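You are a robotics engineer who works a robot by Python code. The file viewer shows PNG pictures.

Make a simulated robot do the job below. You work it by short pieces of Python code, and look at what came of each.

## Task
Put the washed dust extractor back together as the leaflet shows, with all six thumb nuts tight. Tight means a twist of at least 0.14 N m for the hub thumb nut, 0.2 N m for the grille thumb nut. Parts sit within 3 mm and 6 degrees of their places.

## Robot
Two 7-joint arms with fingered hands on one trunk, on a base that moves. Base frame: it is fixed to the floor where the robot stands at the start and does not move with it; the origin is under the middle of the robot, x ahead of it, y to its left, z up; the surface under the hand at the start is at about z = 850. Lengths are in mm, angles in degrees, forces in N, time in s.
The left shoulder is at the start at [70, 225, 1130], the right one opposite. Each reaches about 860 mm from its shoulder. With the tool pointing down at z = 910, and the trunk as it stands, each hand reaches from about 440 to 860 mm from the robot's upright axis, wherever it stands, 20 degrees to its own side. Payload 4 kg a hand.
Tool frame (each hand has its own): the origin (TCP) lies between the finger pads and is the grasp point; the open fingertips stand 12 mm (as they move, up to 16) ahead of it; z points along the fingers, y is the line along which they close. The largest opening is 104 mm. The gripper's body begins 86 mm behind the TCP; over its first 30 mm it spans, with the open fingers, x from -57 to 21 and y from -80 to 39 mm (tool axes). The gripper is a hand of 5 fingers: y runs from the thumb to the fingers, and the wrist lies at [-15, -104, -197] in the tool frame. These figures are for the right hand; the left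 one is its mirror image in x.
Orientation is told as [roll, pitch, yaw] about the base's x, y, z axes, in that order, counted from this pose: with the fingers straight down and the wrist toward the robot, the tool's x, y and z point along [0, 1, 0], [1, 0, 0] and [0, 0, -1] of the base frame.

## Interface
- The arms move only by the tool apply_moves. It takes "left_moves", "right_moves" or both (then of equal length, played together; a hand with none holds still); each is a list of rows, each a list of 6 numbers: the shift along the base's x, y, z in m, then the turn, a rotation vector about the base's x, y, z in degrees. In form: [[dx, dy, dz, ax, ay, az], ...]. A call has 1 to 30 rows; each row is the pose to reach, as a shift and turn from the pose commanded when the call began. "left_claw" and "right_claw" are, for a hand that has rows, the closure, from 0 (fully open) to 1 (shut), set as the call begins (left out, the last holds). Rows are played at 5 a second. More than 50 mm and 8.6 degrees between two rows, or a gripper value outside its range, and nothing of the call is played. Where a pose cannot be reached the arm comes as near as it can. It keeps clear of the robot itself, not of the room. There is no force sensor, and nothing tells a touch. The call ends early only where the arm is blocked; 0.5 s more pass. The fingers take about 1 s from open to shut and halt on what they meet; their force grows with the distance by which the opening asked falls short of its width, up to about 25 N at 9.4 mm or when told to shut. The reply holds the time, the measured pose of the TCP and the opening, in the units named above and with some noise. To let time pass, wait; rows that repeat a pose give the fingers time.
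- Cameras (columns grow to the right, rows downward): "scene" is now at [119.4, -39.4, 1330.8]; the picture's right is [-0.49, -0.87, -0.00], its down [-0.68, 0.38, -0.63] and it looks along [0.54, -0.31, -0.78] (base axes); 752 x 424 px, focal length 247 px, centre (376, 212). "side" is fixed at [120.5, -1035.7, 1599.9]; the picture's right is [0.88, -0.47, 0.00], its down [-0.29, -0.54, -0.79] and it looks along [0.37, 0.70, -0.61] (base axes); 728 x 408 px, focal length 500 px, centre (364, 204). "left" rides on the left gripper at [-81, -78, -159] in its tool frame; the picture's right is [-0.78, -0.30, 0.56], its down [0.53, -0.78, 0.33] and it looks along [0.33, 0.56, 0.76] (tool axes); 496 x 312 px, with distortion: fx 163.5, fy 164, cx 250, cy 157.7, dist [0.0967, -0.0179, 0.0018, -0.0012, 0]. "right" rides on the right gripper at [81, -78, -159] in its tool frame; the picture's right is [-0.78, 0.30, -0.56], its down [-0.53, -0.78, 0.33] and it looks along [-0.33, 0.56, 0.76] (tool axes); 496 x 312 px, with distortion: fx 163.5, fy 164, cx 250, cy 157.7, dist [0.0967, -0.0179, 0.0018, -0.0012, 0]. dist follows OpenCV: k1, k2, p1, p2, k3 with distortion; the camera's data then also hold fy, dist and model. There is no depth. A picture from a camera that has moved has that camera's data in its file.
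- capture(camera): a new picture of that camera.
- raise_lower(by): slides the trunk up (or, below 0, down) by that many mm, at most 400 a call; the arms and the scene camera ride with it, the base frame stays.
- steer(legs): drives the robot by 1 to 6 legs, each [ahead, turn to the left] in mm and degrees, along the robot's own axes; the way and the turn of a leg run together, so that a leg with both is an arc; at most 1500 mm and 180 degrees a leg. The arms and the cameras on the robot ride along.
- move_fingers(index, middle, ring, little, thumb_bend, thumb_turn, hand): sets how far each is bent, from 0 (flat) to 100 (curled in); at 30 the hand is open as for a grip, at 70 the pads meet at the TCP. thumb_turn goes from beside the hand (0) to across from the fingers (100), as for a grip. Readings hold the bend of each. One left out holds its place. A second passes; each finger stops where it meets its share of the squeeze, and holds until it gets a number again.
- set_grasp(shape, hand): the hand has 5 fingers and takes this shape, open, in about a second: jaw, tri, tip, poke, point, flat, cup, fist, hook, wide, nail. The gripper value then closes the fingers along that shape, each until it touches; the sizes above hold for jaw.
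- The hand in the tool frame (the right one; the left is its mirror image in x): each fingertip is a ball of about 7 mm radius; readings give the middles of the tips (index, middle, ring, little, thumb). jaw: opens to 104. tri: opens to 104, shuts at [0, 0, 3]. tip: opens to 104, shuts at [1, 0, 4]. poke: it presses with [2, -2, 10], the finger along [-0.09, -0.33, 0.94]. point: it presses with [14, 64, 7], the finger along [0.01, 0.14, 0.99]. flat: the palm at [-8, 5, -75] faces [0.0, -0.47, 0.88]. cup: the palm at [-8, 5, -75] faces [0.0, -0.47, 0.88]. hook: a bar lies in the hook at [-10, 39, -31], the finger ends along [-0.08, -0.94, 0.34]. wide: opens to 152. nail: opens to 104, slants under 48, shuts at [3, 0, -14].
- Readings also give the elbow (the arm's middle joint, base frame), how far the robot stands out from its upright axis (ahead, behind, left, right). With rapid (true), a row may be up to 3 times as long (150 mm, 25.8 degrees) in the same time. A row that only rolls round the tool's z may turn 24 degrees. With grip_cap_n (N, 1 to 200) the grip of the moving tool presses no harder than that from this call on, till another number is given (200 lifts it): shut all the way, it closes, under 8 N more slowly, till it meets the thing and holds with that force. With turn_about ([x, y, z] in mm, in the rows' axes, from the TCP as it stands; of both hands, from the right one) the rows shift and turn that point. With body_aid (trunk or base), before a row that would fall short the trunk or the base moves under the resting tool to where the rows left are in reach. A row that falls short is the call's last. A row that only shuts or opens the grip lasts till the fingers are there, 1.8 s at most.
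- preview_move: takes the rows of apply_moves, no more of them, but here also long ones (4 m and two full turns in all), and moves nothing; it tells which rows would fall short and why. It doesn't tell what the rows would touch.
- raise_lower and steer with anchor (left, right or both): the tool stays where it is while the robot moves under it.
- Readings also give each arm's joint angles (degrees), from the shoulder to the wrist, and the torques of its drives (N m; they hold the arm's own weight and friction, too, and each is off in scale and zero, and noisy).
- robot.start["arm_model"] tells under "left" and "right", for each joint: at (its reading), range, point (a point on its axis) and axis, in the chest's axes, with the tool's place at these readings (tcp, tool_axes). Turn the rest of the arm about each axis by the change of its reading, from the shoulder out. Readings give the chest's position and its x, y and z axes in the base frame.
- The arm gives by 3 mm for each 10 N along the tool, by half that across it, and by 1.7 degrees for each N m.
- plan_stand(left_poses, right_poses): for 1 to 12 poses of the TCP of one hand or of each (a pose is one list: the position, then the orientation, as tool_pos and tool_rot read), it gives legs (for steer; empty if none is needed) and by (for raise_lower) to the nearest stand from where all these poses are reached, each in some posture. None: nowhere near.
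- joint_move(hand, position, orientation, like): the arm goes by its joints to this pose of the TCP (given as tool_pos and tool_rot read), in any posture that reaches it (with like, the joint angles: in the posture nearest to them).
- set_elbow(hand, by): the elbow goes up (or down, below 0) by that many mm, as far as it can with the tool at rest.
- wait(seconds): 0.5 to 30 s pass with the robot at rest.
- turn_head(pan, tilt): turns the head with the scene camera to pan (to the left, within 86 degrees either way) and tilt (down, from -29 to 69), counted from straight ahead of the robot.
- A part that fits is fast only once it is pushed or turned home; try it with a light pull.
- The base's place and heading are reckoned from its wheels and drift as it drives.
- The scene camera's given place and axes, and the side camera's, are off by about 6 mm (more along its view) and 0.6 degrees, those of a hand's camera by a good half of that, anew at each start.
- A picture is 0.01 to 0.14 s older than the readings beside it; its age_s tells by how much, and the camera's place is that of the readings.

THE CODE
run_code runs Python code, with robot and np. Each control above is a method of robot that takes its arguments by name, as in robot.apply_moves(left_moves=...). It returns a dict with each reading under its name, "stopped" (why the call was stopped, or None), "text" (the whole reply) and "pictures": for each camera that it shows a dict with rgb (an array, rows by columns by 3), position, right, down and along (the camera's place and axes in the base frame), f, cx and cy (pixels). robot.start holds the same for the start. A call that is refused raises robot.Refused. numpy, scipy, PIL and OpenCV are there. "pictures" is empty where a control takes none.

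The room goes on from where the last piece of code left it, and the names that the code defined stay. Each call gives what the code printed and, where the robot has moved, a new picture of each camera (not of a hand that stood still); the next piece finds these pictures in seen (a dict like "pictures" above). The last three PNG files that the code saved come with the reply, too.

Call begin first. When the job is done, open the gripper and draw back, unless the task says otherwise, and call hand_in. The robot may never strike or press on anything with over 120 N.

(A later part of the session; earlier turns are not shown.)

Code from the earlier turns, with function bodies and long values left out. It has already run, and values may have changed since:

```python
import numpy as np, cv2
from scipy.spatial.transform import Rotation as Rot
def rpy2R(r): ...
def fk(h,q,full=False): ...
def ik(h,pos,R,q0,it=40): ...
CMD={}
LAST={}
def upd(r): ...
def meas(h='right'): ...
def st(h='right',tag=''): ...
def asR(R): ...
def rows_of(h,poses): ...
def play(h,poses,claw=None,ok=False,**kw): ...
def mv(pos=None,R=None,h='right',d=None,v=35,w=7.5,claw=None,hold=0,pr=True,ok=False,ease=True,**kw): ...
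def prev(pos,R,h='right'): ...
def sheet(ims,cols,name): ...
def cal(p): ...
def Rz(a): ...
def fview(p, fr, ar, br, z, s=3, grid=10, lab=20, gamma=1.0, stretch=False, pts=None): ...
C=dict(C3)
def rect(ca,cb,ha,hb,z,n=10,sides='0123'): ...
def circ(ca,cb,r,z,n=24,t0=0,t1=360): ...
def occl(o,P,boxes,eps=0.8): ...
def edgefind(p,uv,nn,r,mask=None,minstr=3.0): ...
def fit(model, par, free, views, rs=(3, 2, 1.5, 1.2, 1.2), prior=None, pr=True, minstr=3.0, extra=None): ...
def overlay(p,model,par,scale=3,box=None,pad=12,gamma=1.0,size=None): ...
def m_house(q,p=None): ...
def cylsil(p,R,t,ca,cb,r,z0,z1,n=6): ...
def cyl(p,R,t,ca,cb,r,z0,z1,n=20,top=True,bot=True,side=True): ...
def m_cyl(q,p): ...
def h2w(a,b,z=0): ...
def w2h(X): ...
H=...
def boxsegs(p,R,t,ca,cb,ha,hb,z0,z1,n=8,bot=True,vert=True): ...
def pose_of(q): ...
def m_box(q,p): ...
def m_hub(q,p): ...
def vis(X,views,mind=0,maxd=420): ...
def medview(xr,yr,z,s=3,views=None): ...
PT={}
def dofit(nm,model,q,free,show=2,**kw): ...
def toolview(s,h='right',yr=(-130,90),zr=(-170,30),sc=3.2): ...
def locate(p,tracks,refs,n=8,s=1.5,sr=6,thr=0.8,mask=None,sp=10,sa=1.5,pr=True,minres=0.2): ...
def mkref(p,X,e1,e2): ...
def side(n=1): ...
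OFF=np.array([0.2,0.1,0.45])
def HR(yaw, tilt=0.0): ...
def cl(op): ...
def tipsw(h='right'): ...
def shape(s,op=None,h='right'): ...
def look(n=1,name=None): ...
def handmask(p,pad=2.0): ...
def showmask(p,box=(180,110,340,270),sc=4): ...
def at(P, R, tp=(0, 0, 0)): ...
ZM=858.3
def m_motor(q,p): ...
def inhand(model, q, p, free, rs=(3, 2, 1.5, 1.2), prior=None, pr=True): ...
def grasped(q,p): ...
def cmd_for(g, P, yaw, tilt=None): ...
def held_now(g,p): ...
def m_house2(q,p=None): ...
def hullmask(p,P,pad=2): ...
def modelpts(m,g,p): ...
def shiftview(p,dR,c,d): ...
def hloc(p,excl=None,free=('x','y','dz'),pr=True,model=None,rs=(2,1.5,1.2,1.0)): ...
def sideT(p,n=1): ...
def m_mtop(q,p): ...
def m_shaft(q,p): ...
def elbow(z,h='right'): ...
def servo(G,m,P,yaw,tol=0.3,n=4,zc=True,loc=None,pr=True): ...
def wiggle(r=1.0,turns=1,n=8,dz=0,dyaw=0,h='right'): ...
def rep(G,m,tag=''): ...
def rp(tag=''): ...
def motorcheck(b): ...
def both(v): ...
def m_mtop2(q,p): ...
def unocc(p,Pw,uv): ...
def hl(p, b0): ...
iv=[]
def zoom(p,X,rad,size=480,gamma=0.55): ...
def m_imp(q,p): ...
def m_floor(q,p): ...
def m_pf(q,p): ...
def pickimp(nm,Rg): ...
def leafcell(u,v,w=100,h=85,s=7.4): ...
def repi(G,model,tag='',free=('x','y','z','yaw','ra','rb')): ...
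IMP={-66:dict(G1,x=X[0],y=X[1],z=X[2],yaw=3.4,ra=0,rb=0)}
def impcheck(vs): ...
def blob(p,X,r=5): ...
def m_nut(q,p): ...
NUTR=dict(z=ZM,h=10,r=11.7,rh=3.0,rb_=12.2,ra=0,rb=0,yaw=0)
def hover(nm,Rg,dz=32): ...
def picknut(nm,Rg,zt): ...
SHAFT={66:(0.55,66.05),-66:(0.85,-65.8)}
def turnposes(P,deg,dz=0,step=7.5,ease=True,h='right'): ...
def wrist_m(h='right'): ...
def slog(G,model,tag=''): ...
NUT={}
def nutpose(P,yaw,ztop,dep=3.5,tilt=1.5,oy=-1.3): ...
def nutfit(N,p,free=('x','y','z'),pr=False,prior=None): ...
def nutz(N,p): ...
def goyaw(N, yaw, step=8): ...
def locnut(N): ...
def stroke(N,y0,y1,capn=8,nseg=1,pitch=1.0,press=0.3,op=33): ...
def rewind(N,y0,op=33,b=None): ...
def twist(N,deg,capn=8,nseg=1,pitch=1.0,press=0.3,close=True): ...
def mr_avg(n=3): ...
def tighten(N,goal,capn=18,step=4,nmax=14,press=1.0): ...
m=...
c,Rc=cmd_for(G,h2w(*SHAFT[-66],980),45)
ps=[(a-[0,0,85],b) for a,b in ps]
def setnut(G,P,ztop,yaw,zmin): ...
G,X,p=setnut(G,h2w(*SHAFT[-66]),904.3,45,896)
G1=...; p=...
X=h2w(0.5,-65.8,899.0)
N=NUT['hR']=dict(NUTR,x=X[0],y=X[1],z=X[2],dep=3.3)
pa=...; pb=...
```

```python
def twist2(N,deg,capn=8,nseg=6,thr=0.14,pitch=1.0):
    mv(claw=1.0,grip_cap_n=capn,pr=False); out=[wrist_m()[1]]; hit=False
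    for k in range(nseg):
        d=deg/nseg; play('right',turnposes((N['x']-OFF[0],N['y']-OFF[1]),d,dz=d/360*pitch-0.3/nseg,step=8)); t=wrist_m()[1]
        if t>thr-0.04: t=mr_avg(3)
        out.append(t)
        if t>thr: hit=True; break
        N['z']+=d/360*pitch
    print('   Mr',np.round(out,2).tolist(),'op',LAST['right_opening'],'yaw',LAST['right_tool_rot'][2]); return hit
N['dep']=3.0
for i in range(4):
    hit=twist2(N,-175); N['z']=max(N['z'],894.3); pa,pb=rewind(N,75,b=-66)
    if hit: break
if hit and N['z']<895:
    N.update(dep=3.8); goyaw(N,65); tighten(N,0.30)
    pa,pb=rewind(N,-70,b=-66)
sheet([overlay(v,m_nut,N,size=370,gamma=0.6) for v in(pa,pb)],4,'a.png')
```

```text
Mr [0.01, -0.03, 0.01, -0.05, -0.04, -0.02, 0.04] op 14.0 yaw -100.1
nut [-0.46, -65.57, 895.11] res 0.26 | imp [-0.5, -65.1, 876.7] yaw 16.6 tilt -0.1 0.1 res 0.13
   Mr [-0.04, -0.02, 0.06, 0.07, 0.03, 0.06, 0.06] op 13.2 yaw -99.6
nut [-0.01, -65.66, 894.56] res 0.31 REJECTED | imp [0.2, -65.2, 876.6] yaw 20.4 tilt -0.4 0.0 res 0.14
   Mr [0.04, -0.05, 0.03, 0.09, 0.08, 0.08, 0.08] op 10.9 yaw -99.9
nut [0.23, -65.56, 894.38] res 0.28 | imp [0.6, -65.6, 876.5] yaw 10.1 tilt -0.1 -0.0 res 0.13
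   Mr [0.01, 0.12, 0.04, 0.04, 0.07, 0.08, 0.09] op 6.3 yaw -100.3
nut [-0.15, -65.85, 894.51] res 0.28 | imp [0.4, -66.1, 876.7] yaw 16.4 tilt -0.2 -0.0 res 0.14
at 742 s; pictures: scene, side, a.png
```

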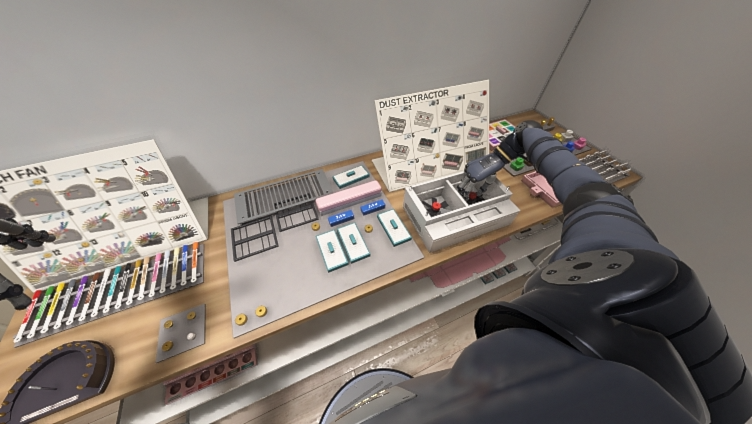

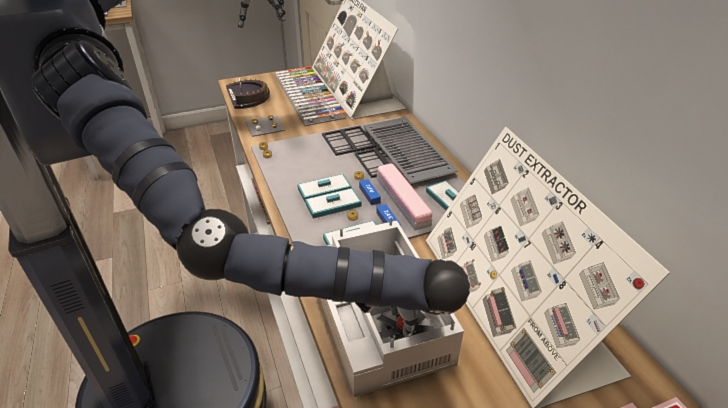

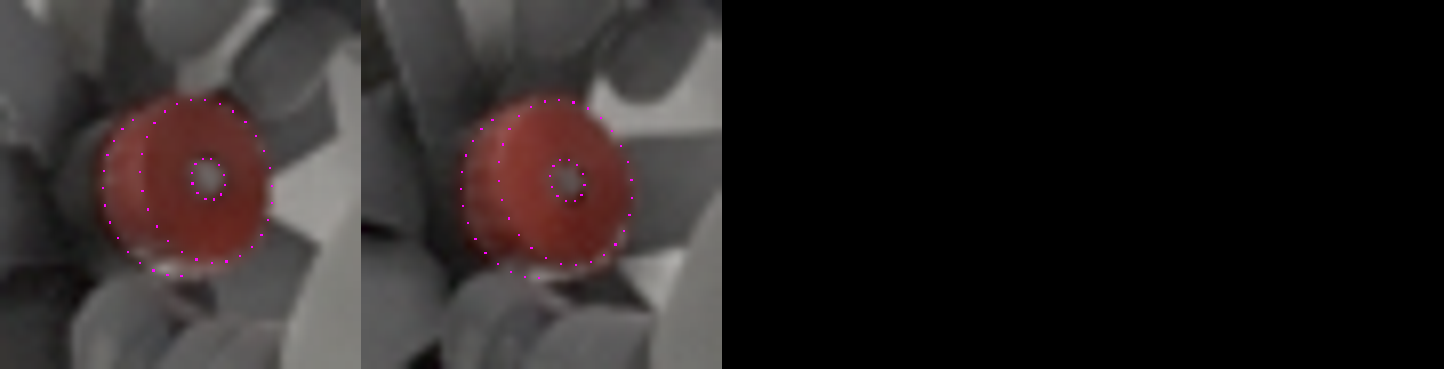

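```python
N.update(dep=3.8); goyaw(N,65); tighten(N,0.30,nmax=20)
pa,pb=rewind(N,-70,b=-66)
sheet([overlay(v,m_nut,N,size=370,gamma=0.6) for v in(pa,pb)],4,'a.png')
```

```text
open -0.01 closed -0.03 op 14.6 [[8.6, 12.6, 3.6], [-8.5, 13.7, 4.0], [-25.4, -5.1, -65.0], [-36.3, -6.2, -70.1], [0.3, -17.1, 2.9]]
twist,drz,op [(-0.01, 0.1, 14.6), (0.1, 0.3, 13.6), (0.16, 0.4, 13.5), (0.17, 0.7, 13.6), (0.23, 0.5, 13.1), (0.28, 0.8, 13.0), (-0.01, 0.1, 3.7), (0.02, 0.2, 2.2), (0.03, -0.0, 2.2), (0.06, -0.1, 2.2), (0.01, 0.1, 3.2), (-0.02, 0.1, 3.3), (0.01, -0.0, 2.7), (0.01, 0.2, 3.3), (-0.0, 0.1, 1.3), (0.05, 0.3, 0.9), (-0.02, 0.4, 2.9), (0.12, -0.0, 1.9), (0.03, 0.6, 1.0), (0.04, 0.4, 0.2)]
[[8.8, 4.5, 4.2], [-9.3, 4.1, 2.2], [-24.7, -5.9, -60.9], [-35.9, -7.2, -67.2], [0.9, -2.7, -0.3]]
held-minus-released twist 0.06 Nm; spring-back [-0.25, -0.97, 0.3]
nut [0.3, -66.03, 894.46] res 0.27 | imp [0.1, -66.2, 876.6] yaw 43.9 tilt -0.0 0.1 res 0.12
at 782 s; pictures: scene, right, side, a.png
```

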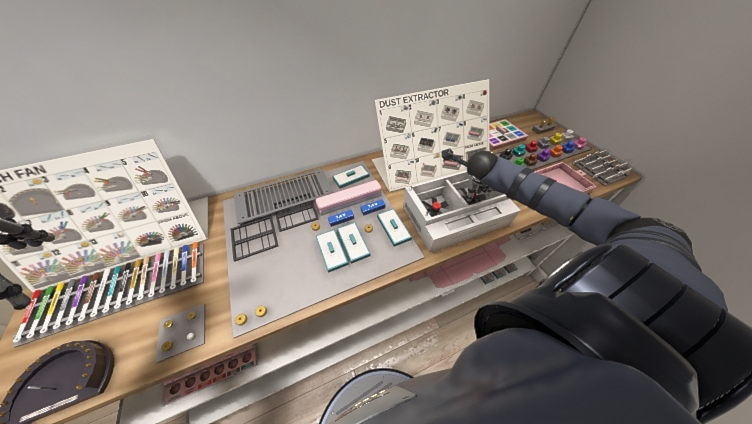

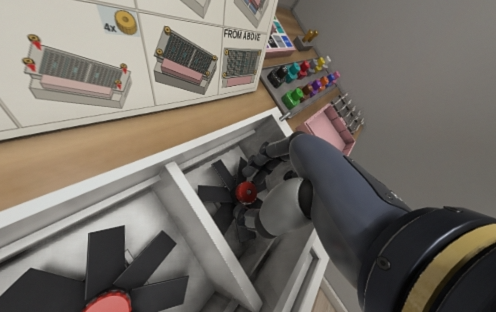

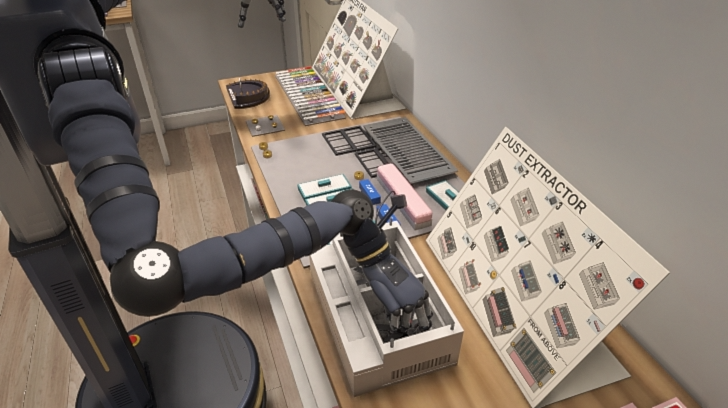

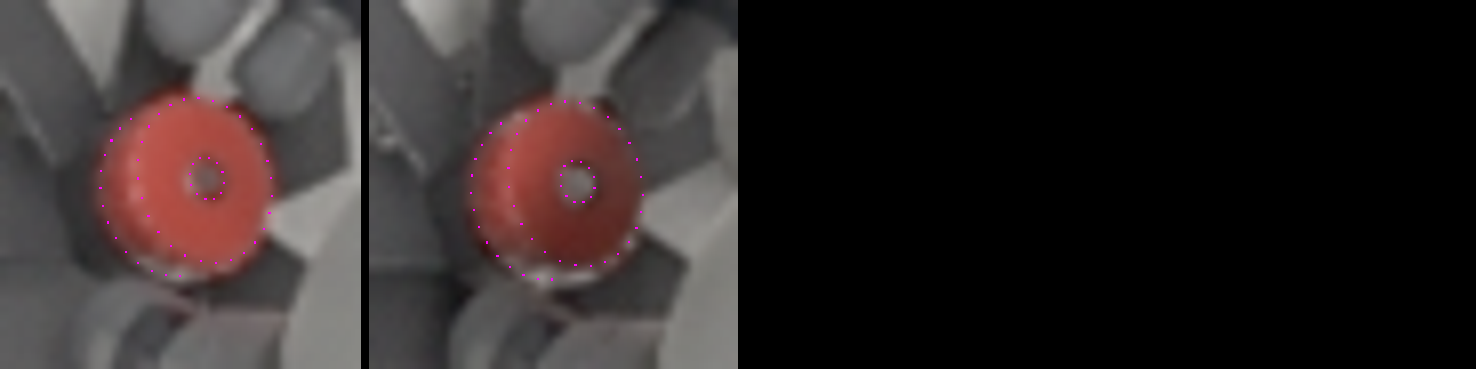

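```python
def tighten(N,goal,capn=18,step=4,nmax=14,press=1.0,b=None):
    m0=mr_avg(4)
    mv(claw=1.0,grip_cap_n=capn,pr=False,hold=1); mv(d=(0,0,-press),pr=False); out=[]; op0=LAST['right_opening']
    print('open %.2f closed %.2f'%(m0,mr_avg()),'op',op0,LAST['right_fingertips'])
    for k in range(nmax):
        play('right',turnposes((N['x']-OFF[0],N['y']-OFF[1]),-step,step=2.5)); t=(mr_avg(2)-m0)/0.88
        dr=np.degrees(Rot.from_matrix(meas()[1]@CMD['right'][1].T).as_rotvec())
        o=[round(t,2),round(dr[2],1),LAST['right_opening']]
        if b is not None:
            v=locnut(N); v['mask']=v['mask']|hullmask(v,modelpts(m_nut,N,v),1)
            i=fit(m_imp,IMP[b],['x','y','yaw'],[v],rs=(3,2,1.5,1.2),extra=unocc,pr=False,prior=dict(x=1,y=1)); IMP[b]=i; o.append(round(i['yaw'],1))
        out.append(o)
        if t>goal or LAST['right_opening']<op0-5: break
    print('twist,drz,op',[tuple(float(x) for x in o) for o in out]); print(LAST['right_fingertips'])
    m1=mr_avg(4); R1=meas()[1]
    mv(claw=cl(33),pr=False,hold=1); m2=mr_avg(4); R2=meas()[1]
    print('held-minus-released twist %.2f Nm; spring-back'%((m1-m2)/0.88),np.round(np.degrees(Rot.from_matrix(R1@R2.T).as_rotvec()),2).tolist())
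    return (m1-m2)/0.88
N.update(dep=4.5); goyaw(N,-30); tighten(N,0.25,nmax=10,b=-66)
pa,pb=rewind(N,50,b=-66)
```

```text
open -0.01 closed -0.01 op 17.4 [[8.8, 15.5, 4.3], [-10.3, 15.6, 2.9], [-25.1, -3.7, -66.2], [-36.5, -6.1, -71.1], [0.0, -15.5, 2.8]]
twist,drz,op [(0.06, 0.1, 16.8, 45.1), (0.03, 0.1, 16.8, 44.4), (0.13, 0.2, 16.6, 44.1), (0.23, 0.3, 16.9, 44.5), (0.26, 0.5, 17.0, 43.4)]
[[8.1, 15.1, 4.3], [-7.9, 14.9, 2.8], [-25.1, -3.7, -66.2], [-36.5, -6.1, -71.1], [-1.9, -15.4, 2.4]]
held-minus-released twist 0.24 Nm; spring-back [0.14, -0.01, 0.5]
nut [-0.01, -66.01, 894.85] res 0.29 | imp [0.1, -66.0, 876.7] yaw 42.7 tilt -0.2 0.0 res 0.15
at 804 s; pictures: scene, right, side
```

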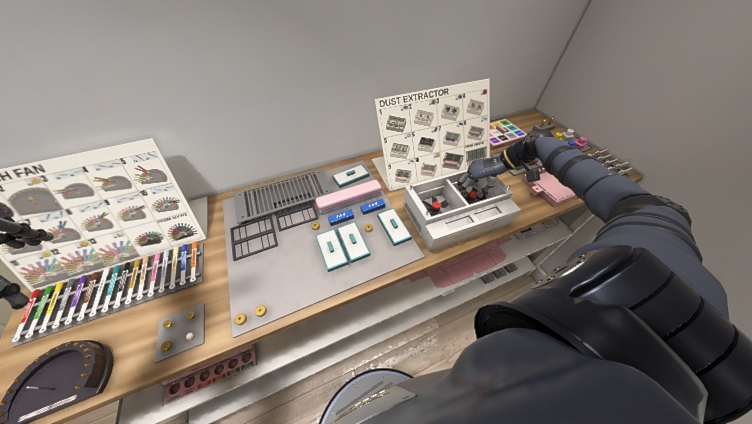

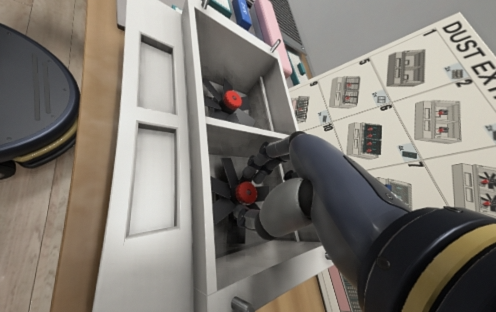

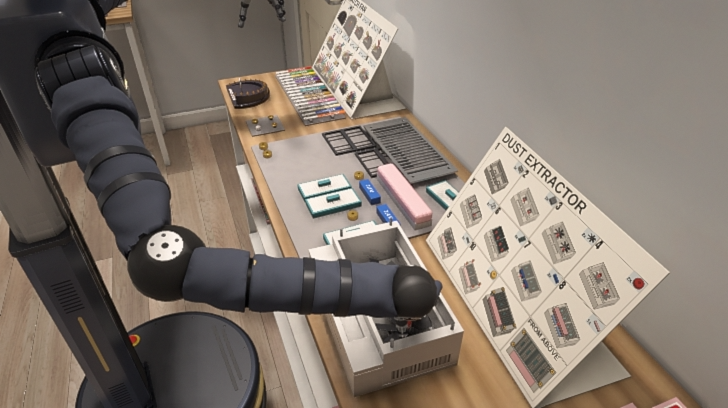

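```python
mv(d=(0,0,15),v=6,pr=False); mv(d=(0,0,85),v=20,pr=False)
mv((520,-250,1000),10,pr=False)
gv=[]
for pos,y in (((690,-130,960),(0,-20,10)),((690,-60,950),(0,-30,35)),((700,20,950),(0,-25,40)),((660,60,940),(0,-15,30)),((640,-20,930),(0,-50,20)),((640,-160,930),(0,-50,-10)),((730,-150,975),(15,-25,20))):
    t_=prev(pos,y)
    if 'every row' not in t_: print(pos,t_[:200]); continue
    mv(pos,y,pr=False); gv.append(look(2))
st(); print(LAST['right_elbow'])
sheet([(255*(v['rgb']/255.)**0.75).astype(np.uint8) for v in gv],3,'a.png')
```

```text
(690, -130, 960) right hand would fall short: row 1 (row 1: joint 1, 2 at its end (1 is at the shoulder); short by 103.0 mm and 10.0 degrees; another posture of the arm reaches the last pose; with body_aid the robot l
(690, -60, 950) right hand would fall short: row 1 (row 1: joint 1, 2 at its end (1 is at the shoulder); short by 141.0 mm and 21.0 degrees; another posture of the arm reaches the last pose; with body_aid the robot l
(700, 20, 950) right hand would fall short: row 1 (row 1: joint 1, 2 at its end (1 is at the shoulder); short by 206.0 mm and 24.0 degrees; another posture of the arm reaches the last pose; with body_aid the robot l
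(660, 60, 940) right hand would fall short: row 1 (row 1: joint 1, 2 at its end (1 is at the shoulder); short by 231.0 mm and 16.0 degrees; another posture of the arm reaches the last pose; with body_aid the robot l
(640, -20, 930) right hand would fall short: row 1 (row 1: joint 1, 2 at its end (1 is at the shoulder); short by 171.0 mm and 31.0 degrees; another posture of the arm reaches the last pose; with body_aid the robot l
(640, -160, 930) right hand would fall short: row 1 (row 1: joint 1, 2 at its end (1 is at the shoulder); short by 99.0 mm and 32.0 degrees; another posture of the arm reaches the last pose; with body_aid the robot lo
(730, -150, 975) right hand would fall short: row 1 (row 1: joint 1, 2 at its end (1 is at the shoulder); short by 100.0 mm and 14.0 degrees; another posture of the arm reaches the last pose; with body_aid the robot l
 r pos [ 519.  -251.  1000.3] rot [-0.4, 0.3, 10.1] dev [-1.  -1.   0.3] [-0.4  0.2  0.1] open 34.1 q [-57, 129, 32, 118, 48, -36, 80] 
[260.3, -476.9, 1383.4]
Traceback (most recent call last):
  File "code74", line 10, in <module>
    sheet([(255*(v['rgb']/255.)**0.75).astype(np.uint8) for v in gv],3,'a.png')
    ~~~~~^^^^^^^^^^^^^^^^^^^^^^^^^^^^^^^^^^^^^^^^^^^^^^^^^^^^^^^^^^^^^^^^^^^^^^
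  File "code9", line 14, in sheet
    h=max(i.shape[0] for i in ims); w=max(i.shape[1] for i in ims)
ValueError: max() iterable argument is empty
at 810 s; pictures: scene, right, side
```

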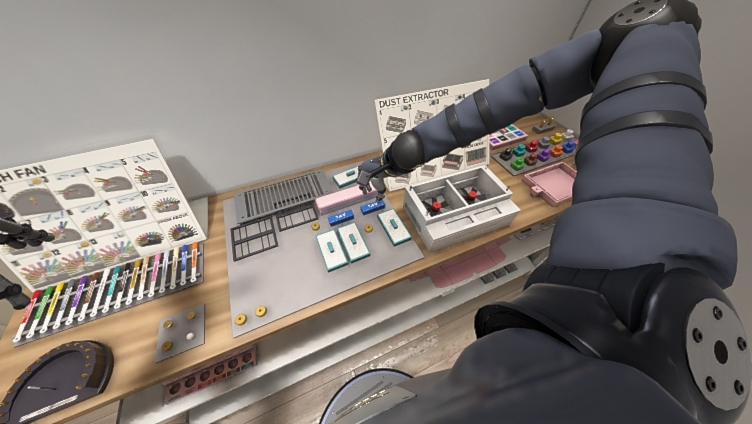

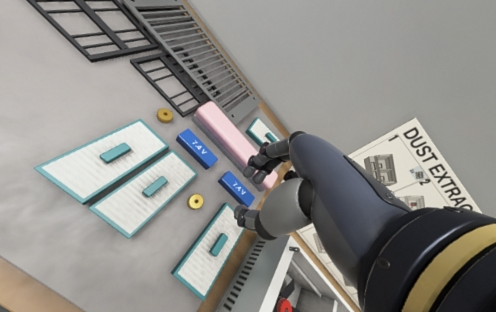

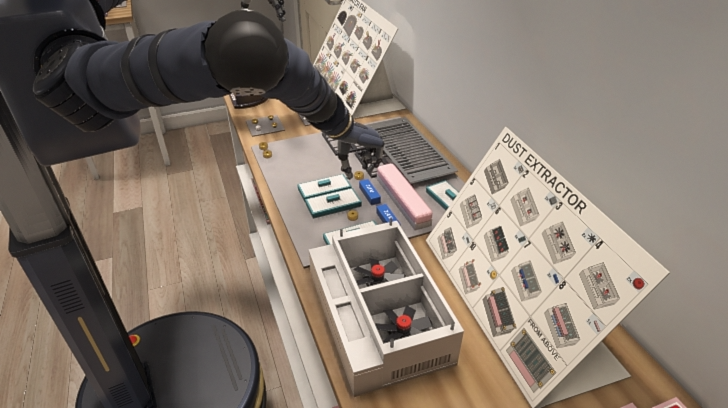

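```python
mv((500,-280,1030),10,pr=False)
elbow(1150); elbow(1150)
gv=[]
for pos,y in (((690,-130,960),(0,-20,10)),((690,-60,950),(0,-30,35)),((700,20,950),(0,-25,40)),((660,60,940),(0,-15,30)),((640,-20,930),(0,-50,20)),((640,-160,930),(0,-50,-10)),((730,-150,975),(15,-25,20))):
    t_=prev(pos,y)
    if 'every row' not in t_: print(pos,t_[:120]); continue
    mv(pos,y,pr=False); gv.append(look(2))
st(); print(LAST['right_elbow'])
if gv: sheet([(255*(v['rgb']/255.)**0.75).astype(np.uint8) for v in gv],3,'a.png')
```

```text
elbow [194.0, -525.0, 1325.8] r pos [ 500.6 -280.4 1031. ] rot [-0.5, 0.3, 10.2] dev [ 0.6 -0.4  1. ] [-0.5  0.2  0.2] open 34.1 q [-63, 112, 50, 122, 58, -48, 57] 
elbow [192.6, -528.8, 1322.1] r pos [ 498.3 -281.  1029.6] rot [-0.4, 0.3, 10.2] dev [-1.7 -1.  -0.4] [-0.4  0.2  0.2] open 34.1 q [-67, 111, 53, 122, 57, -48, 57] 
(690, -130, 960) right hand would fall short: row 1 (row 1: joint 1, 2 at its end (1 is at the shoulder); short by 96.0 mm and 8.0 degree
(690, -60, 950) right hand would fall short: row 1 (row 1: joint 1, 2 at its end (1 is at the shoulder); short by 133.0 mm and 17.0 degr
(700, 20, 950) right hand would fall short: row 1 (row 1: joint 1, 2 at its end (1 is at the shoulder); short by 194.0 mm and 20.0 degr
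(660, 60, 940) right hand would fall short: row 1 (row 1: joint 1, 2 at its end (1 is at the shoulder); short by 220.0 mm and 14.0 degr
(640, -20, 930) right hand would fall short: row 1 (row 1: joint 1, 2 at its end (1 is at the shoulder); short by 169.0 mm and 28.0 degr
(640, -160, 930) right hand would fall short: row 1 (row 1: joint 1, 2 at its end (1 is at the shoulder); short by 107.0 mm and 27.0 degr
(730, -150, 975) right hand would fall short: row 1 (row 1: joint 1, 2 at its end (1 is at the shoulder); short by 91.0 mm and 10.0 degre
 r pos [ 498.3 -281.  1029.6] rot [-0.4, 0.3, 10.2] dev [-1.7 -1.  -0.4] [-0.4  0.2  0.2] open 34.1 q [-67, 111, 53, 122, 57, -48, 57] 
[192.6, -528.8, 1322.1]
at 813 s; pictures: scene, right, side
```

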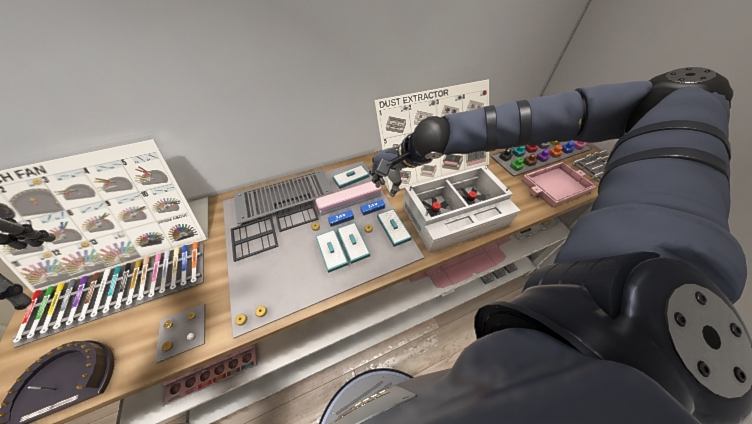

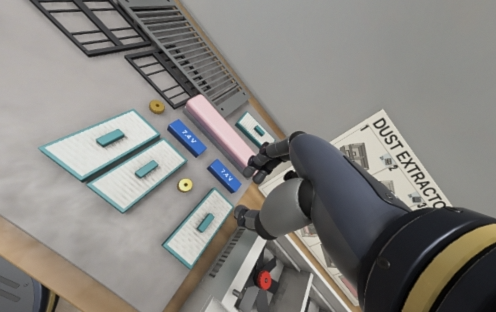

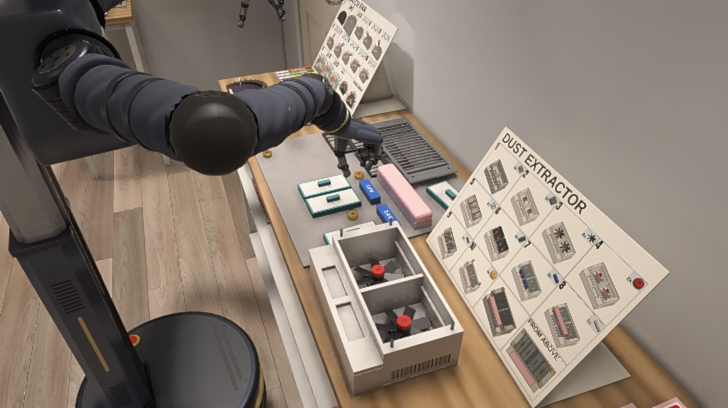

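```python
def home(pos=(440,-320,1100),rot=(0,0,10),like=(20,62,-20,125,55,-80,25)):
    mv(d=(0,0,max(0,pos[2]-40-CMD['right'][0][2])),pr=False); mv(pos,rot,pr=False)
    r=upd(robot.joint_move(hand='right',position=list(map(float,pos)),orientation=list(map(float,rot)),like=list(map(float,like))))
    CMD['right']=(np.array(pos,float),rpy2R(rot)); st(); print(r['stopped'],LAST['right_elbow'],LAST['chest position'])
home()
gv=[]; devs=[]
for pos,y in (((690,-130,960),(0,-20,10)),((690,-60,950),(0,-30,35)),((700,20,950),(0,-25,40)),((660,60,940),(0,-15,30)),((640,-20,930),(0,-50,20)),((640,-160,930),(0,-50,-10)),((730,-150,975),(15,-25,20))):
    t_=prev(pos,y)
    if 'every row' not in t_: print(pos,t_[:120]); continue
    mv(pos,y,pr=False); gv.append(look(2)); devs.append(meas()[0]-CMD['right'][0])
st(); print(LAST['right_elbow'],np.mean(devs,0))
if gv: sheet([(255*(v['rgb']/255.)**0.75).astype(np.uint8) for v in gv],3,'a.png')
```

```text
r pos [ 439.5 -320.2 1100.6] rot [-0.1, 0.3, 9.7] dev [-0.5 -0.2  0.6] [-0.1  0.3 -0.3] open 34.1 q [-29, 95, 36, 131, 75, -62, 39] 
None [104.7, -552.8, 1280.7] [0.2, 0.8, 1255.9]
(690, -130, 960) right hand would fall short: row 1 (row 1: joint 1, 2 at its end (1 is at the shoulder); short by 75.0 mm and 4.0 degree
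(690, -60, 950) right hand would fall short: row 1 (row 1: joint 1, 2 at its end (1 is at the shoulder); short by 108.0 mm and 11.0 degr
(700, 20, 950) right hand would fall short: row 1 (row 1: joint 1, 2 at its end (1 is at the shoulder); short by 164.0 mm and 14.0 degr
(660, 60, 940) right hand would fall short: row 1 (row 1: joint 1, 2 at its end (1 is at the shoulder); short by 192.0 mm and 10.0 degr
(640, -20, 930) right hand would fall short: row 1 (row 1: joint 1, 2 at its end (1 is at the shoulder); short by 155.0 mm and 20.0 degr
(640, -160, 930) right hand would fall short: row 1 (row 1: joint 1, 2 at its end (1 is at the shoulder); short by 109.0 mm and 19.0 degr
(730, -150, 975) right hand would fall short: row 1 (row 1: joint 1, 7 at its end (1 is at the shoulder); short by 78.0 mm and 7.0 degree
 r pos [ 439.5 -320.2 1100.6] rot [-0.1, 0.3, 9.7] dev [-0.5 -0.2  0.6] [-0.1  0.3 -0.3] open 34.1 q [-29, 95, 36, 131, 75, -62, 39] 
[104.7, -552.8, 1280.7] nan
at 817 s; pictures: scene, right, side
```

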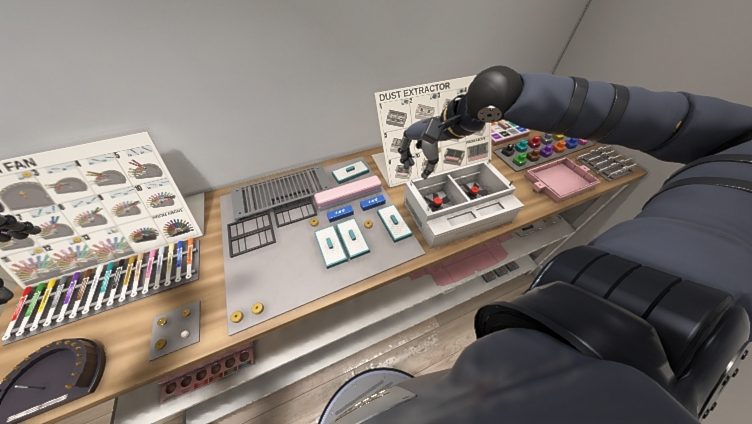

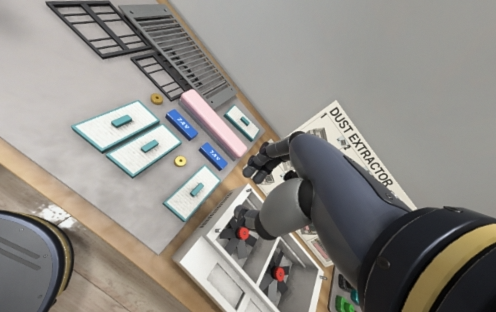

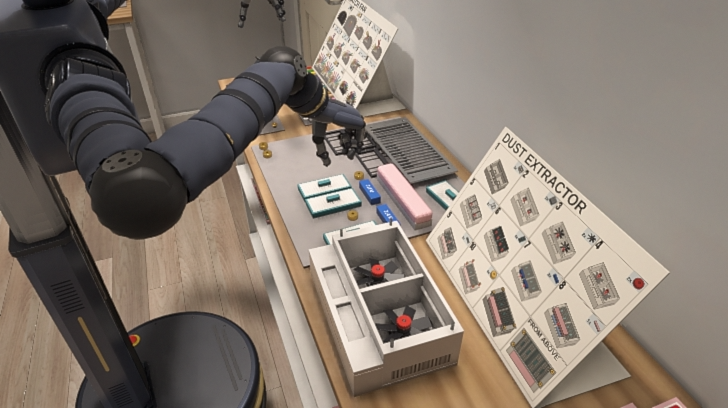

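```python
elbow(1130); print(LAST['chest position'])
gv=[]; devs=[]
for pos,y in (((690,-130,960),(0,-20,10)),((690,-60,950),(0,-30,35)),((700,20,950),(0,-25,40)),((660,60,940),(0,-15,30)),((640,-20,930),(0,-50,20)),((640,-160,930),(0,-50,-10)),((730,-150,975),(15,-25,20))):
    t_=prev(pos,y)
    if 'every row' not in t_: print(pos,t_[:120]); continue
    mv(pos,y,pr=False); gv.append(look(2)); devs.append(meas()[0]-CMD['right'][0])
st(); print(LAST['right_elbow'],np.mean(devs,0),LAST['chest position'])
if gv: sheet([(255*(v['rgb']/255.)**0.75).astype(np.uint8) for v in gv],3,'a.png')
```

```text
elbow [104.7, -552.8, 1280.7] r pos [ 439.5 -320.1 1100.8] rot [-0.1, 0.3, 9.7] dev [-0.5 -0.1  0.8] [-0.1  0.3 -0.3] open 34.1 q [-29, 95, 36, 131, 75, -62, 39] 
[0.2, 0.9, 1255.9]
(690, -130, 960) right hand would fall short: row 1 (row 1: joint 1, 2 at its end (1 is at the shoulder); short by 75.0 mm and 4.0 degree
(690, -60, 950) right hand would fall short: row 1 (row 1: joint 1, 2 at its end (1 is at the shoulder); short by 108.0 mm and 11.0 degr
(700, 20, 950) right hand would fall short: row 1 (row 1: joint 1, 2 at its end (1 is at the shoulder); short by 164.0 mm and 14.0 degr
(660, 60, 940) right hand would fall short: row 1 (row 1: joint 1, 2 at its end (1 is at the shoulder); short by 192.0 mm and 10.0 degr
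(640, -20, 930) right hand would fall short: row 1 (row 1: joint 1, 2 at its end (1 is at the shoulder); short by 155.0 mm and 20.0 degr
(640, -160, 930) right hand would fall short: row 1 (row 1: joint 1, 2 at its end (1 is at the shoulder); short by 109.0 mm and 19.0 degr
(730, -150, 975) right hand would fall short: row 1 (row 1: joint 1, 7 at its end (1 is at the shoulder); short by 78.0 mm and 7.0 degree
 r pos [ 439.5 -320.1 1100.8] rot [-0.1, 0.3, 9.7] dev [-0.5 -0.1  0.8] [-0.1  0.3 -0.3] open 34.1 q [-29, 95, 36, 131, 75, -62, 39] 
[104.7, -552.8, 1280.7] nan [0.2, 0.9, 1255.9]
at 818 s; pictures: scene, side
```

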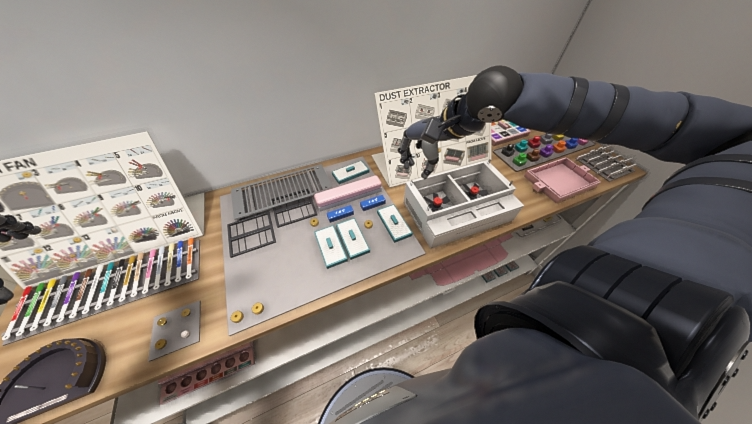

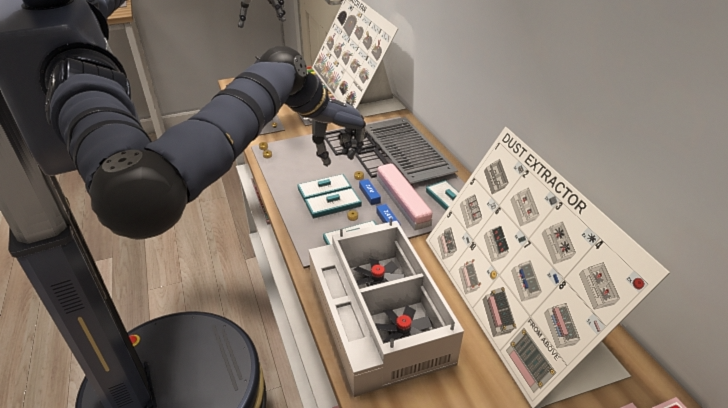

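```python
print(robot.set_elbow(hand='right',by=-100)['text'][:300])
def goodq(pos,rot,q0=(20,50,-20,110,55,-80,25)):
    q,e=ik('right',np.array(pos,float)-np.array(LAST['chest position']),asR(rot),q0,60); return q,e
pos=(520,-300,1080); rot=(0,0,20)
q,e=goodq(pos,rot); print(q,e)
try:
    r=upd(robot.joint_move(hand='right',position=list(map(float,pos)),orientation=list(map(float,rot)),like=[float(x) for x in q]))
    CMD['right']=(np.array(pos,float),rpy2R(rot)); st(); print(r['text'][:200],LAST['right_elbow'],LAST['chest position'])
except robot.Refused as ex: print('refused',ex)
```

```text
clock: 819.7
left_tool_pos: [518.6, 329.5, 1152.5]
left_tool_rot: [0.1, 0.0, -0.1]
left_opening: 103.7
left_shape: jaw
left_bend: [30.0, 30.0, 30.0, 30.0, 30.0, 97.0]
left_fingertips: [[-5.4, 58.1, 2.4], [10.7, 58.4, 4.7], [28.1, 60.5, 0.2], [43.7, 57.3, -18.8], [0.3, -58.8, 1.9]]
left_joint angles:
[ 48.7  66.  -35.7 114.7  69.6 -75.2  19. ] 6.562076433825387e-13
 r pos [ 518.9 -300.7 1078.9] rot [0.0, 0.2, 19.8] dev [-1.1 -0.7 -1.1] [-0.1  0.2 -0.2] open 34.1 q [-41, 115, 34, 115, 86, -40, 28] 
clock: 822.7
left_tool_pos: [518.7, 329.7, 1152.3]
left_tool_rot: [0.1, 0.0, -0.1]
left_opening: 103.7
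left_shape: jaw
left_bend: [30.0, 30.0, 30.0, 30.0, 30.0, 97.0]
left_fingertips: [[-5.4, 58.1, 2. [179.3, -518.3, 1360.3] [0.2, 1.1, 1255.9]
at 823 s; pictures: scene, right, side
```

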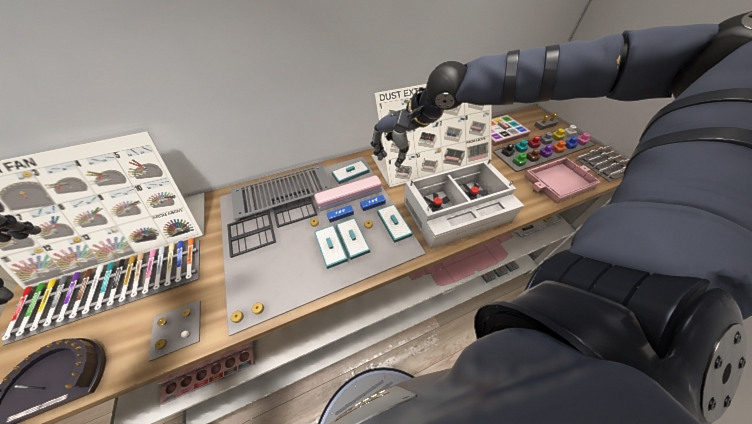

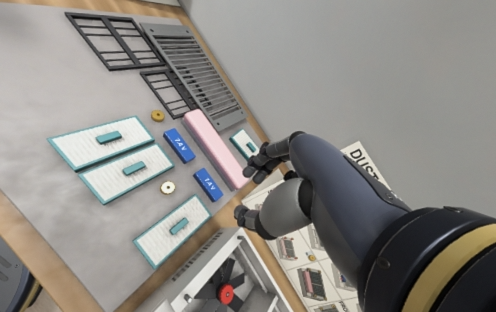

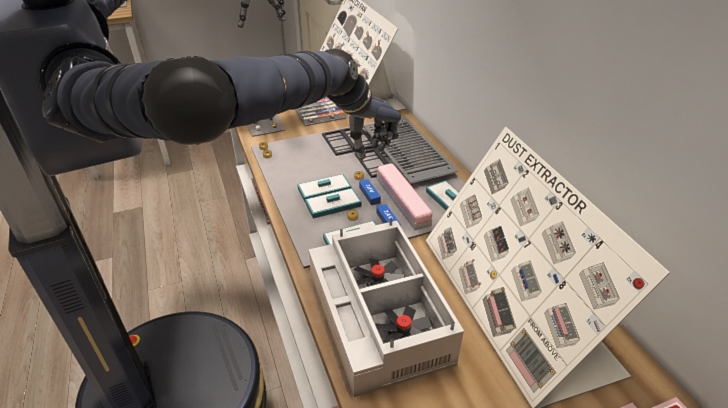

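```python
def flip_pose(y=-420,z=1040,yaw=0):
    ch=np.array(LAST['chest position']); pts=fk('right',[0,90,0,100,0,0,0],True)[2]; E=pts[3]; L=np.linalg.norm(pts[5]-pts[3])
    pos,Rt,pts,_=fk('right',LAST['right_joint angles'],True); w=Rt.T@(pts[5]-pos)
    W=np.array([0,y,z])+asR(yaw)@w-ch
    dx=np.sqrt(L*L-(W[1]-E[1])**2-(W[2]-E[2])**2); return np.array([E[0]+dx-W[0],y,z]),E+ch
pos,E=flip_pose(); print(pos,E)
mv(pos,0); print(LAST['right_elbow'])
elbow(1130); print(LAST['chest position'])
```

```text
[ 480.9 -420.  1040. ] [  90.  -553.7 1256. ]
 r pos [ 479.9 -421.5 1041.1] rot [0.1, -0.1, 0.1] dev [-1.  -1.5  1.1] [ 0.1 -0.1  0.1] open 34.1 q [-29, 89, 26, 116, 69, -55, 33] 
[88.1, -553.9, 1251.4]
elbow [91.0, -555.7, 1251.5] r pos [ 479.9 -421.7 1041.1] rot [0.0, 0.0, 0.1] dev [-1.  -1.7  1.1] [0.  0.  0.1] open 34.1 q [-29, 89, 26, 116, 69, -55, 33] 
[0.2, 0.8, 1255.9]
at 826 s; pictures: scene, right, side
```

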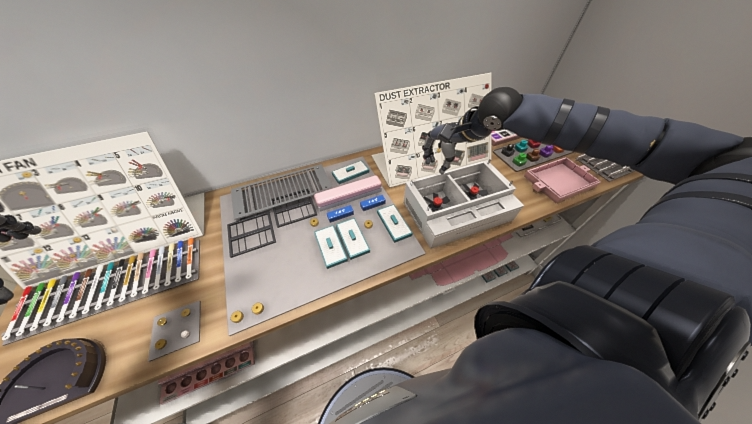

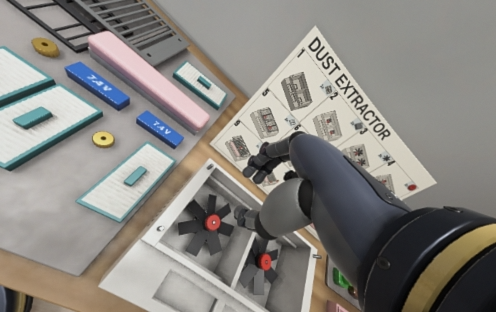

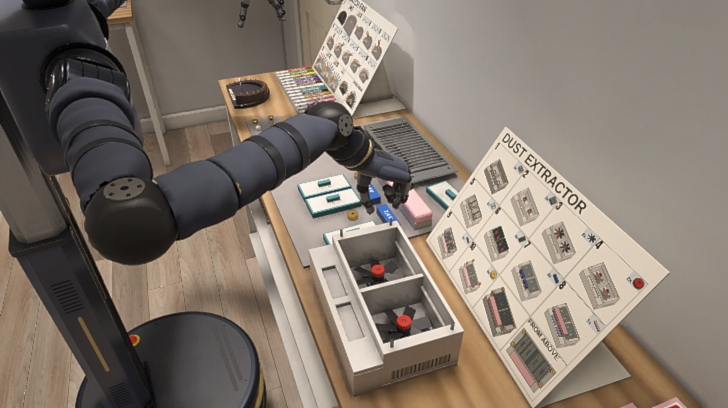

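```python
mv((445,-420,1025),0,v=10); print(LAST['right_elbow'])
elbow(1120); print(LAST['chest position'])
```

```text
r pos [ 444.6 -421.4 1024.5] rot [0.0, -0.1, 0.1] dev [-0.4 -1.4 -0.5] [ 0.  -0.1  0.1] open 34.1 q [-29, 76, 30, 122, 64, -63, 28] 
[49.8, -549.6, 1191.1]
elbow [59.6, -528.2, 1127.5] r pos [ 444.7 -421.2 1024.4] rot [0.0, 0.0, 0.1] dev [-0.3 -1.2 -0.6] [0.  0.  0.1] open 34.1 q [-13, 66, 22, 122, 60, -74, 22] 
[0.2, 0.9, 1256.1]
at 828 s; pictures: scene, right, side
```

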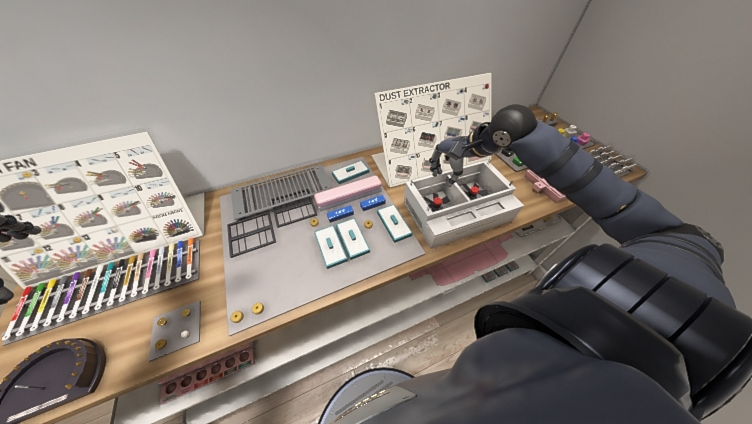

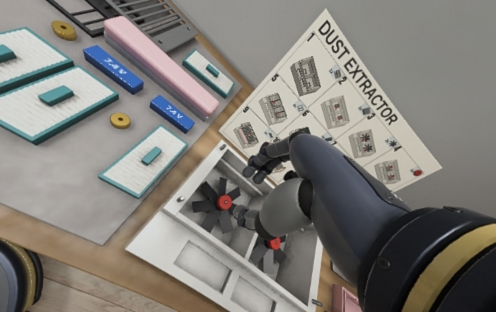

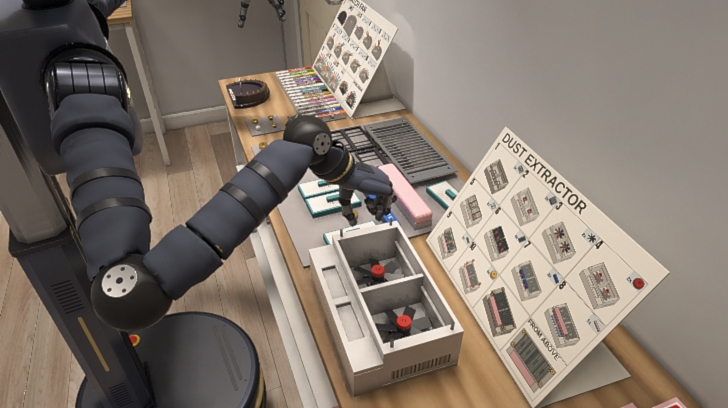

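```python
mv((520,-250,1000),10); elbow(1130)
gv=[]; devs=[]
for pos,y in (((690,-130,960),(0,-20,10)),((690,-60,950),(0,-30,35)),((700,20,950),(0,-25,40)),((660,60,940),(0,-15,30)),((640,-20,930),(0,-50,20)),((640,-160,930),(0,-50,-10)),((730,-150,975),(15,-25,20))):
    t_=prev(pos,y)
    if 'every row' not in t_: print(pos,t_[:120]); continue
    mv(pos,y,pr=False); gv.append(look(2)); devs.append(meas()[0]-CMD['right'][0])
st(); print(LAST['right_elbow'],np.mean(devs,0),LAST['chest position'])
if gv: sheet([(255*(v['rgb']/255.)**0.75).astype(np.uint8) for v in gv],3,'a.png')
```

```text
r pos [ 520.7 -250.4  998.1] rot [-0.2, 0.1, 9.7] dev [ 0.7 -0.4 -1.9] [-0.2  0.1 -0.3] open 34.1 q [31, 48, -26, 119, 43, -84, 30] 
elbow [208.8, -492.2, 1123.9] r pos [ 520.9 -250.1  998.4] rot [-0.2, 0.1, 9.7] dev [ 0.9 -0.1 -1.6] [-0.2  0.1 -0.3] open 34.1 q [41, 57, -41, 119, 47, -76, 38] 
 r pos [ 730.6 -151.2  975.1] rot [15.0, -24.8, 19.9] dev [ 0.6 -1.2  0.1] [-0.1  0.2 -0.1] open 34.1 q [66, 39, -78, 71, 78, -18, 11] 
[317.6, -418.1, 1152.4] [ 0.1 -0.3  0.3] [0.8, 0.8, 1256.7]
at 844 s; pictures: scene, right, side, a.png
```

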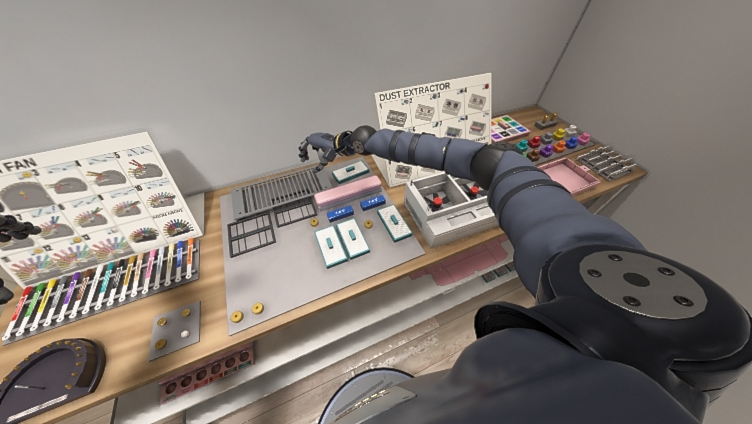

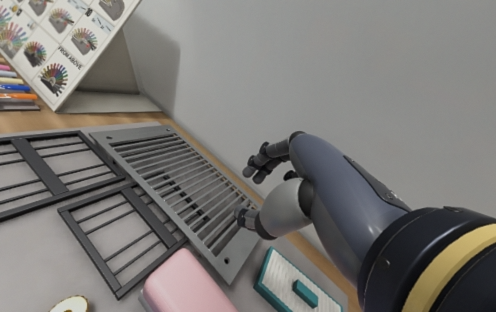

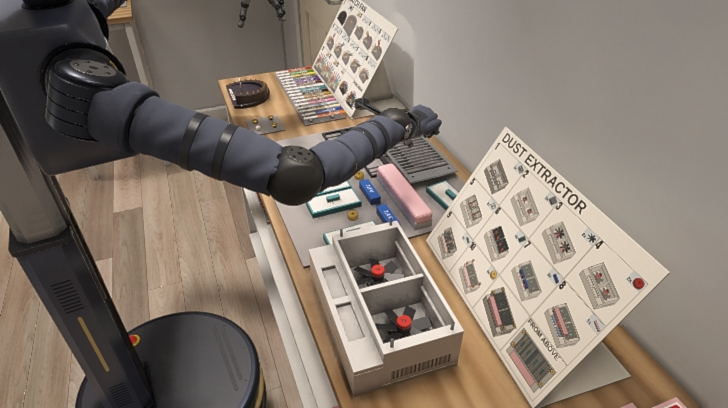

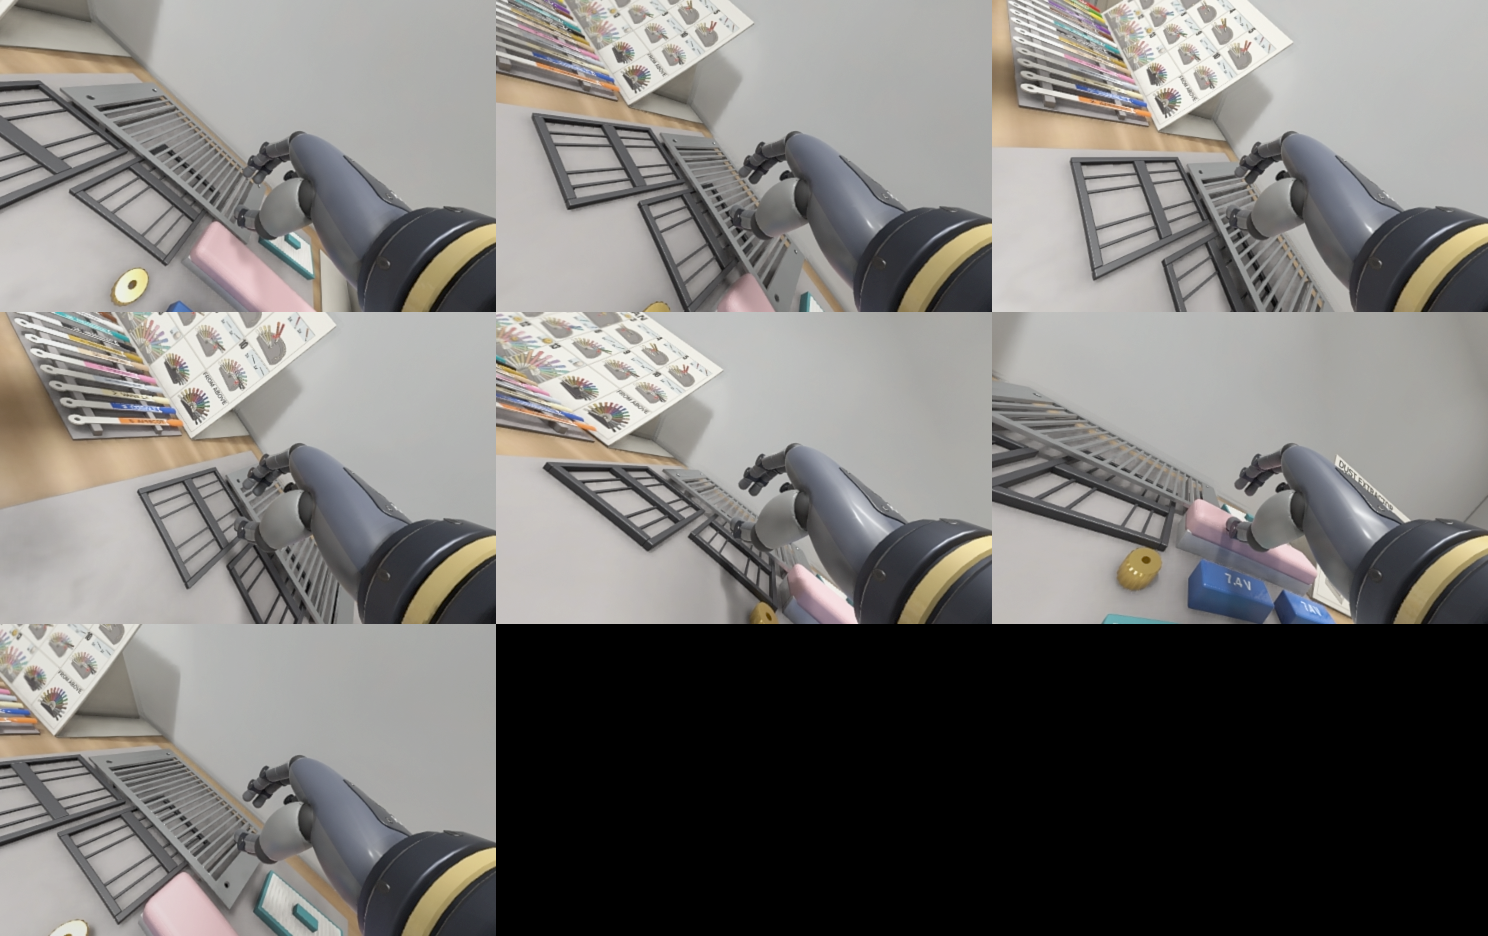

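```python
OFF=np.array([0.0,-0.3,0.2])
def m_guard(q,p):
    # own frame: a along the centre bar, b across it
    R,t=pose_of(q); s=boxsegs(p,R,t,0,0,q['ha'],q['hb'],0,q['h'],16,vert=False)
    for sg in(1,-1):
        cb=sg*(q['cb']+q['ib'])/2; hb=(q['ib']-q['cb'])/2
        s+=rect(0,cb,q['ia'],hb,q['h'],10)
    return R,t,s,[]
q=dict(x=660,y=85,z=ZM,yaw=84.4,ha=61,hb=61,h=6,ia=55,ib=55,cb=6,ra=0,rb=0)
gvs=gv[:5]+[gv[6]]+[C[k] for k in('c10','c11','c12','c14')]+iv[3:]
PT['g1']=fit(m_guard,q,['x','y','yaw','ha','hb','h','ia','ib','cb'],gvs,rs=(4,3,2,1.5,1.2))
sheet([overlay(v,m_guard,PT['g1'],size=490,gamma=0.6) for v in (gv[1],gv[2],gv[4])],3,'a.png')
frm=(720,-50,-5.6)
sheet([fview(v,frm,(-110,150),(-180,200),z,1.95,gamma=0.7) for v,z in ((gv[6],884),(gv[0],884))],2,'b.png')
```

```text
x=658.80(0.04) y=85.32(0.03) yaw=84.42(0.02) ha=62.03(0.04) hb=60.99(0.04) h=6.04(0.05) ia=55.40(0.03) ib=55.04(0.04) cb=5.88(0.04) n 1632 res 0.18
at 844 s; pictures: a.png, b.png
```

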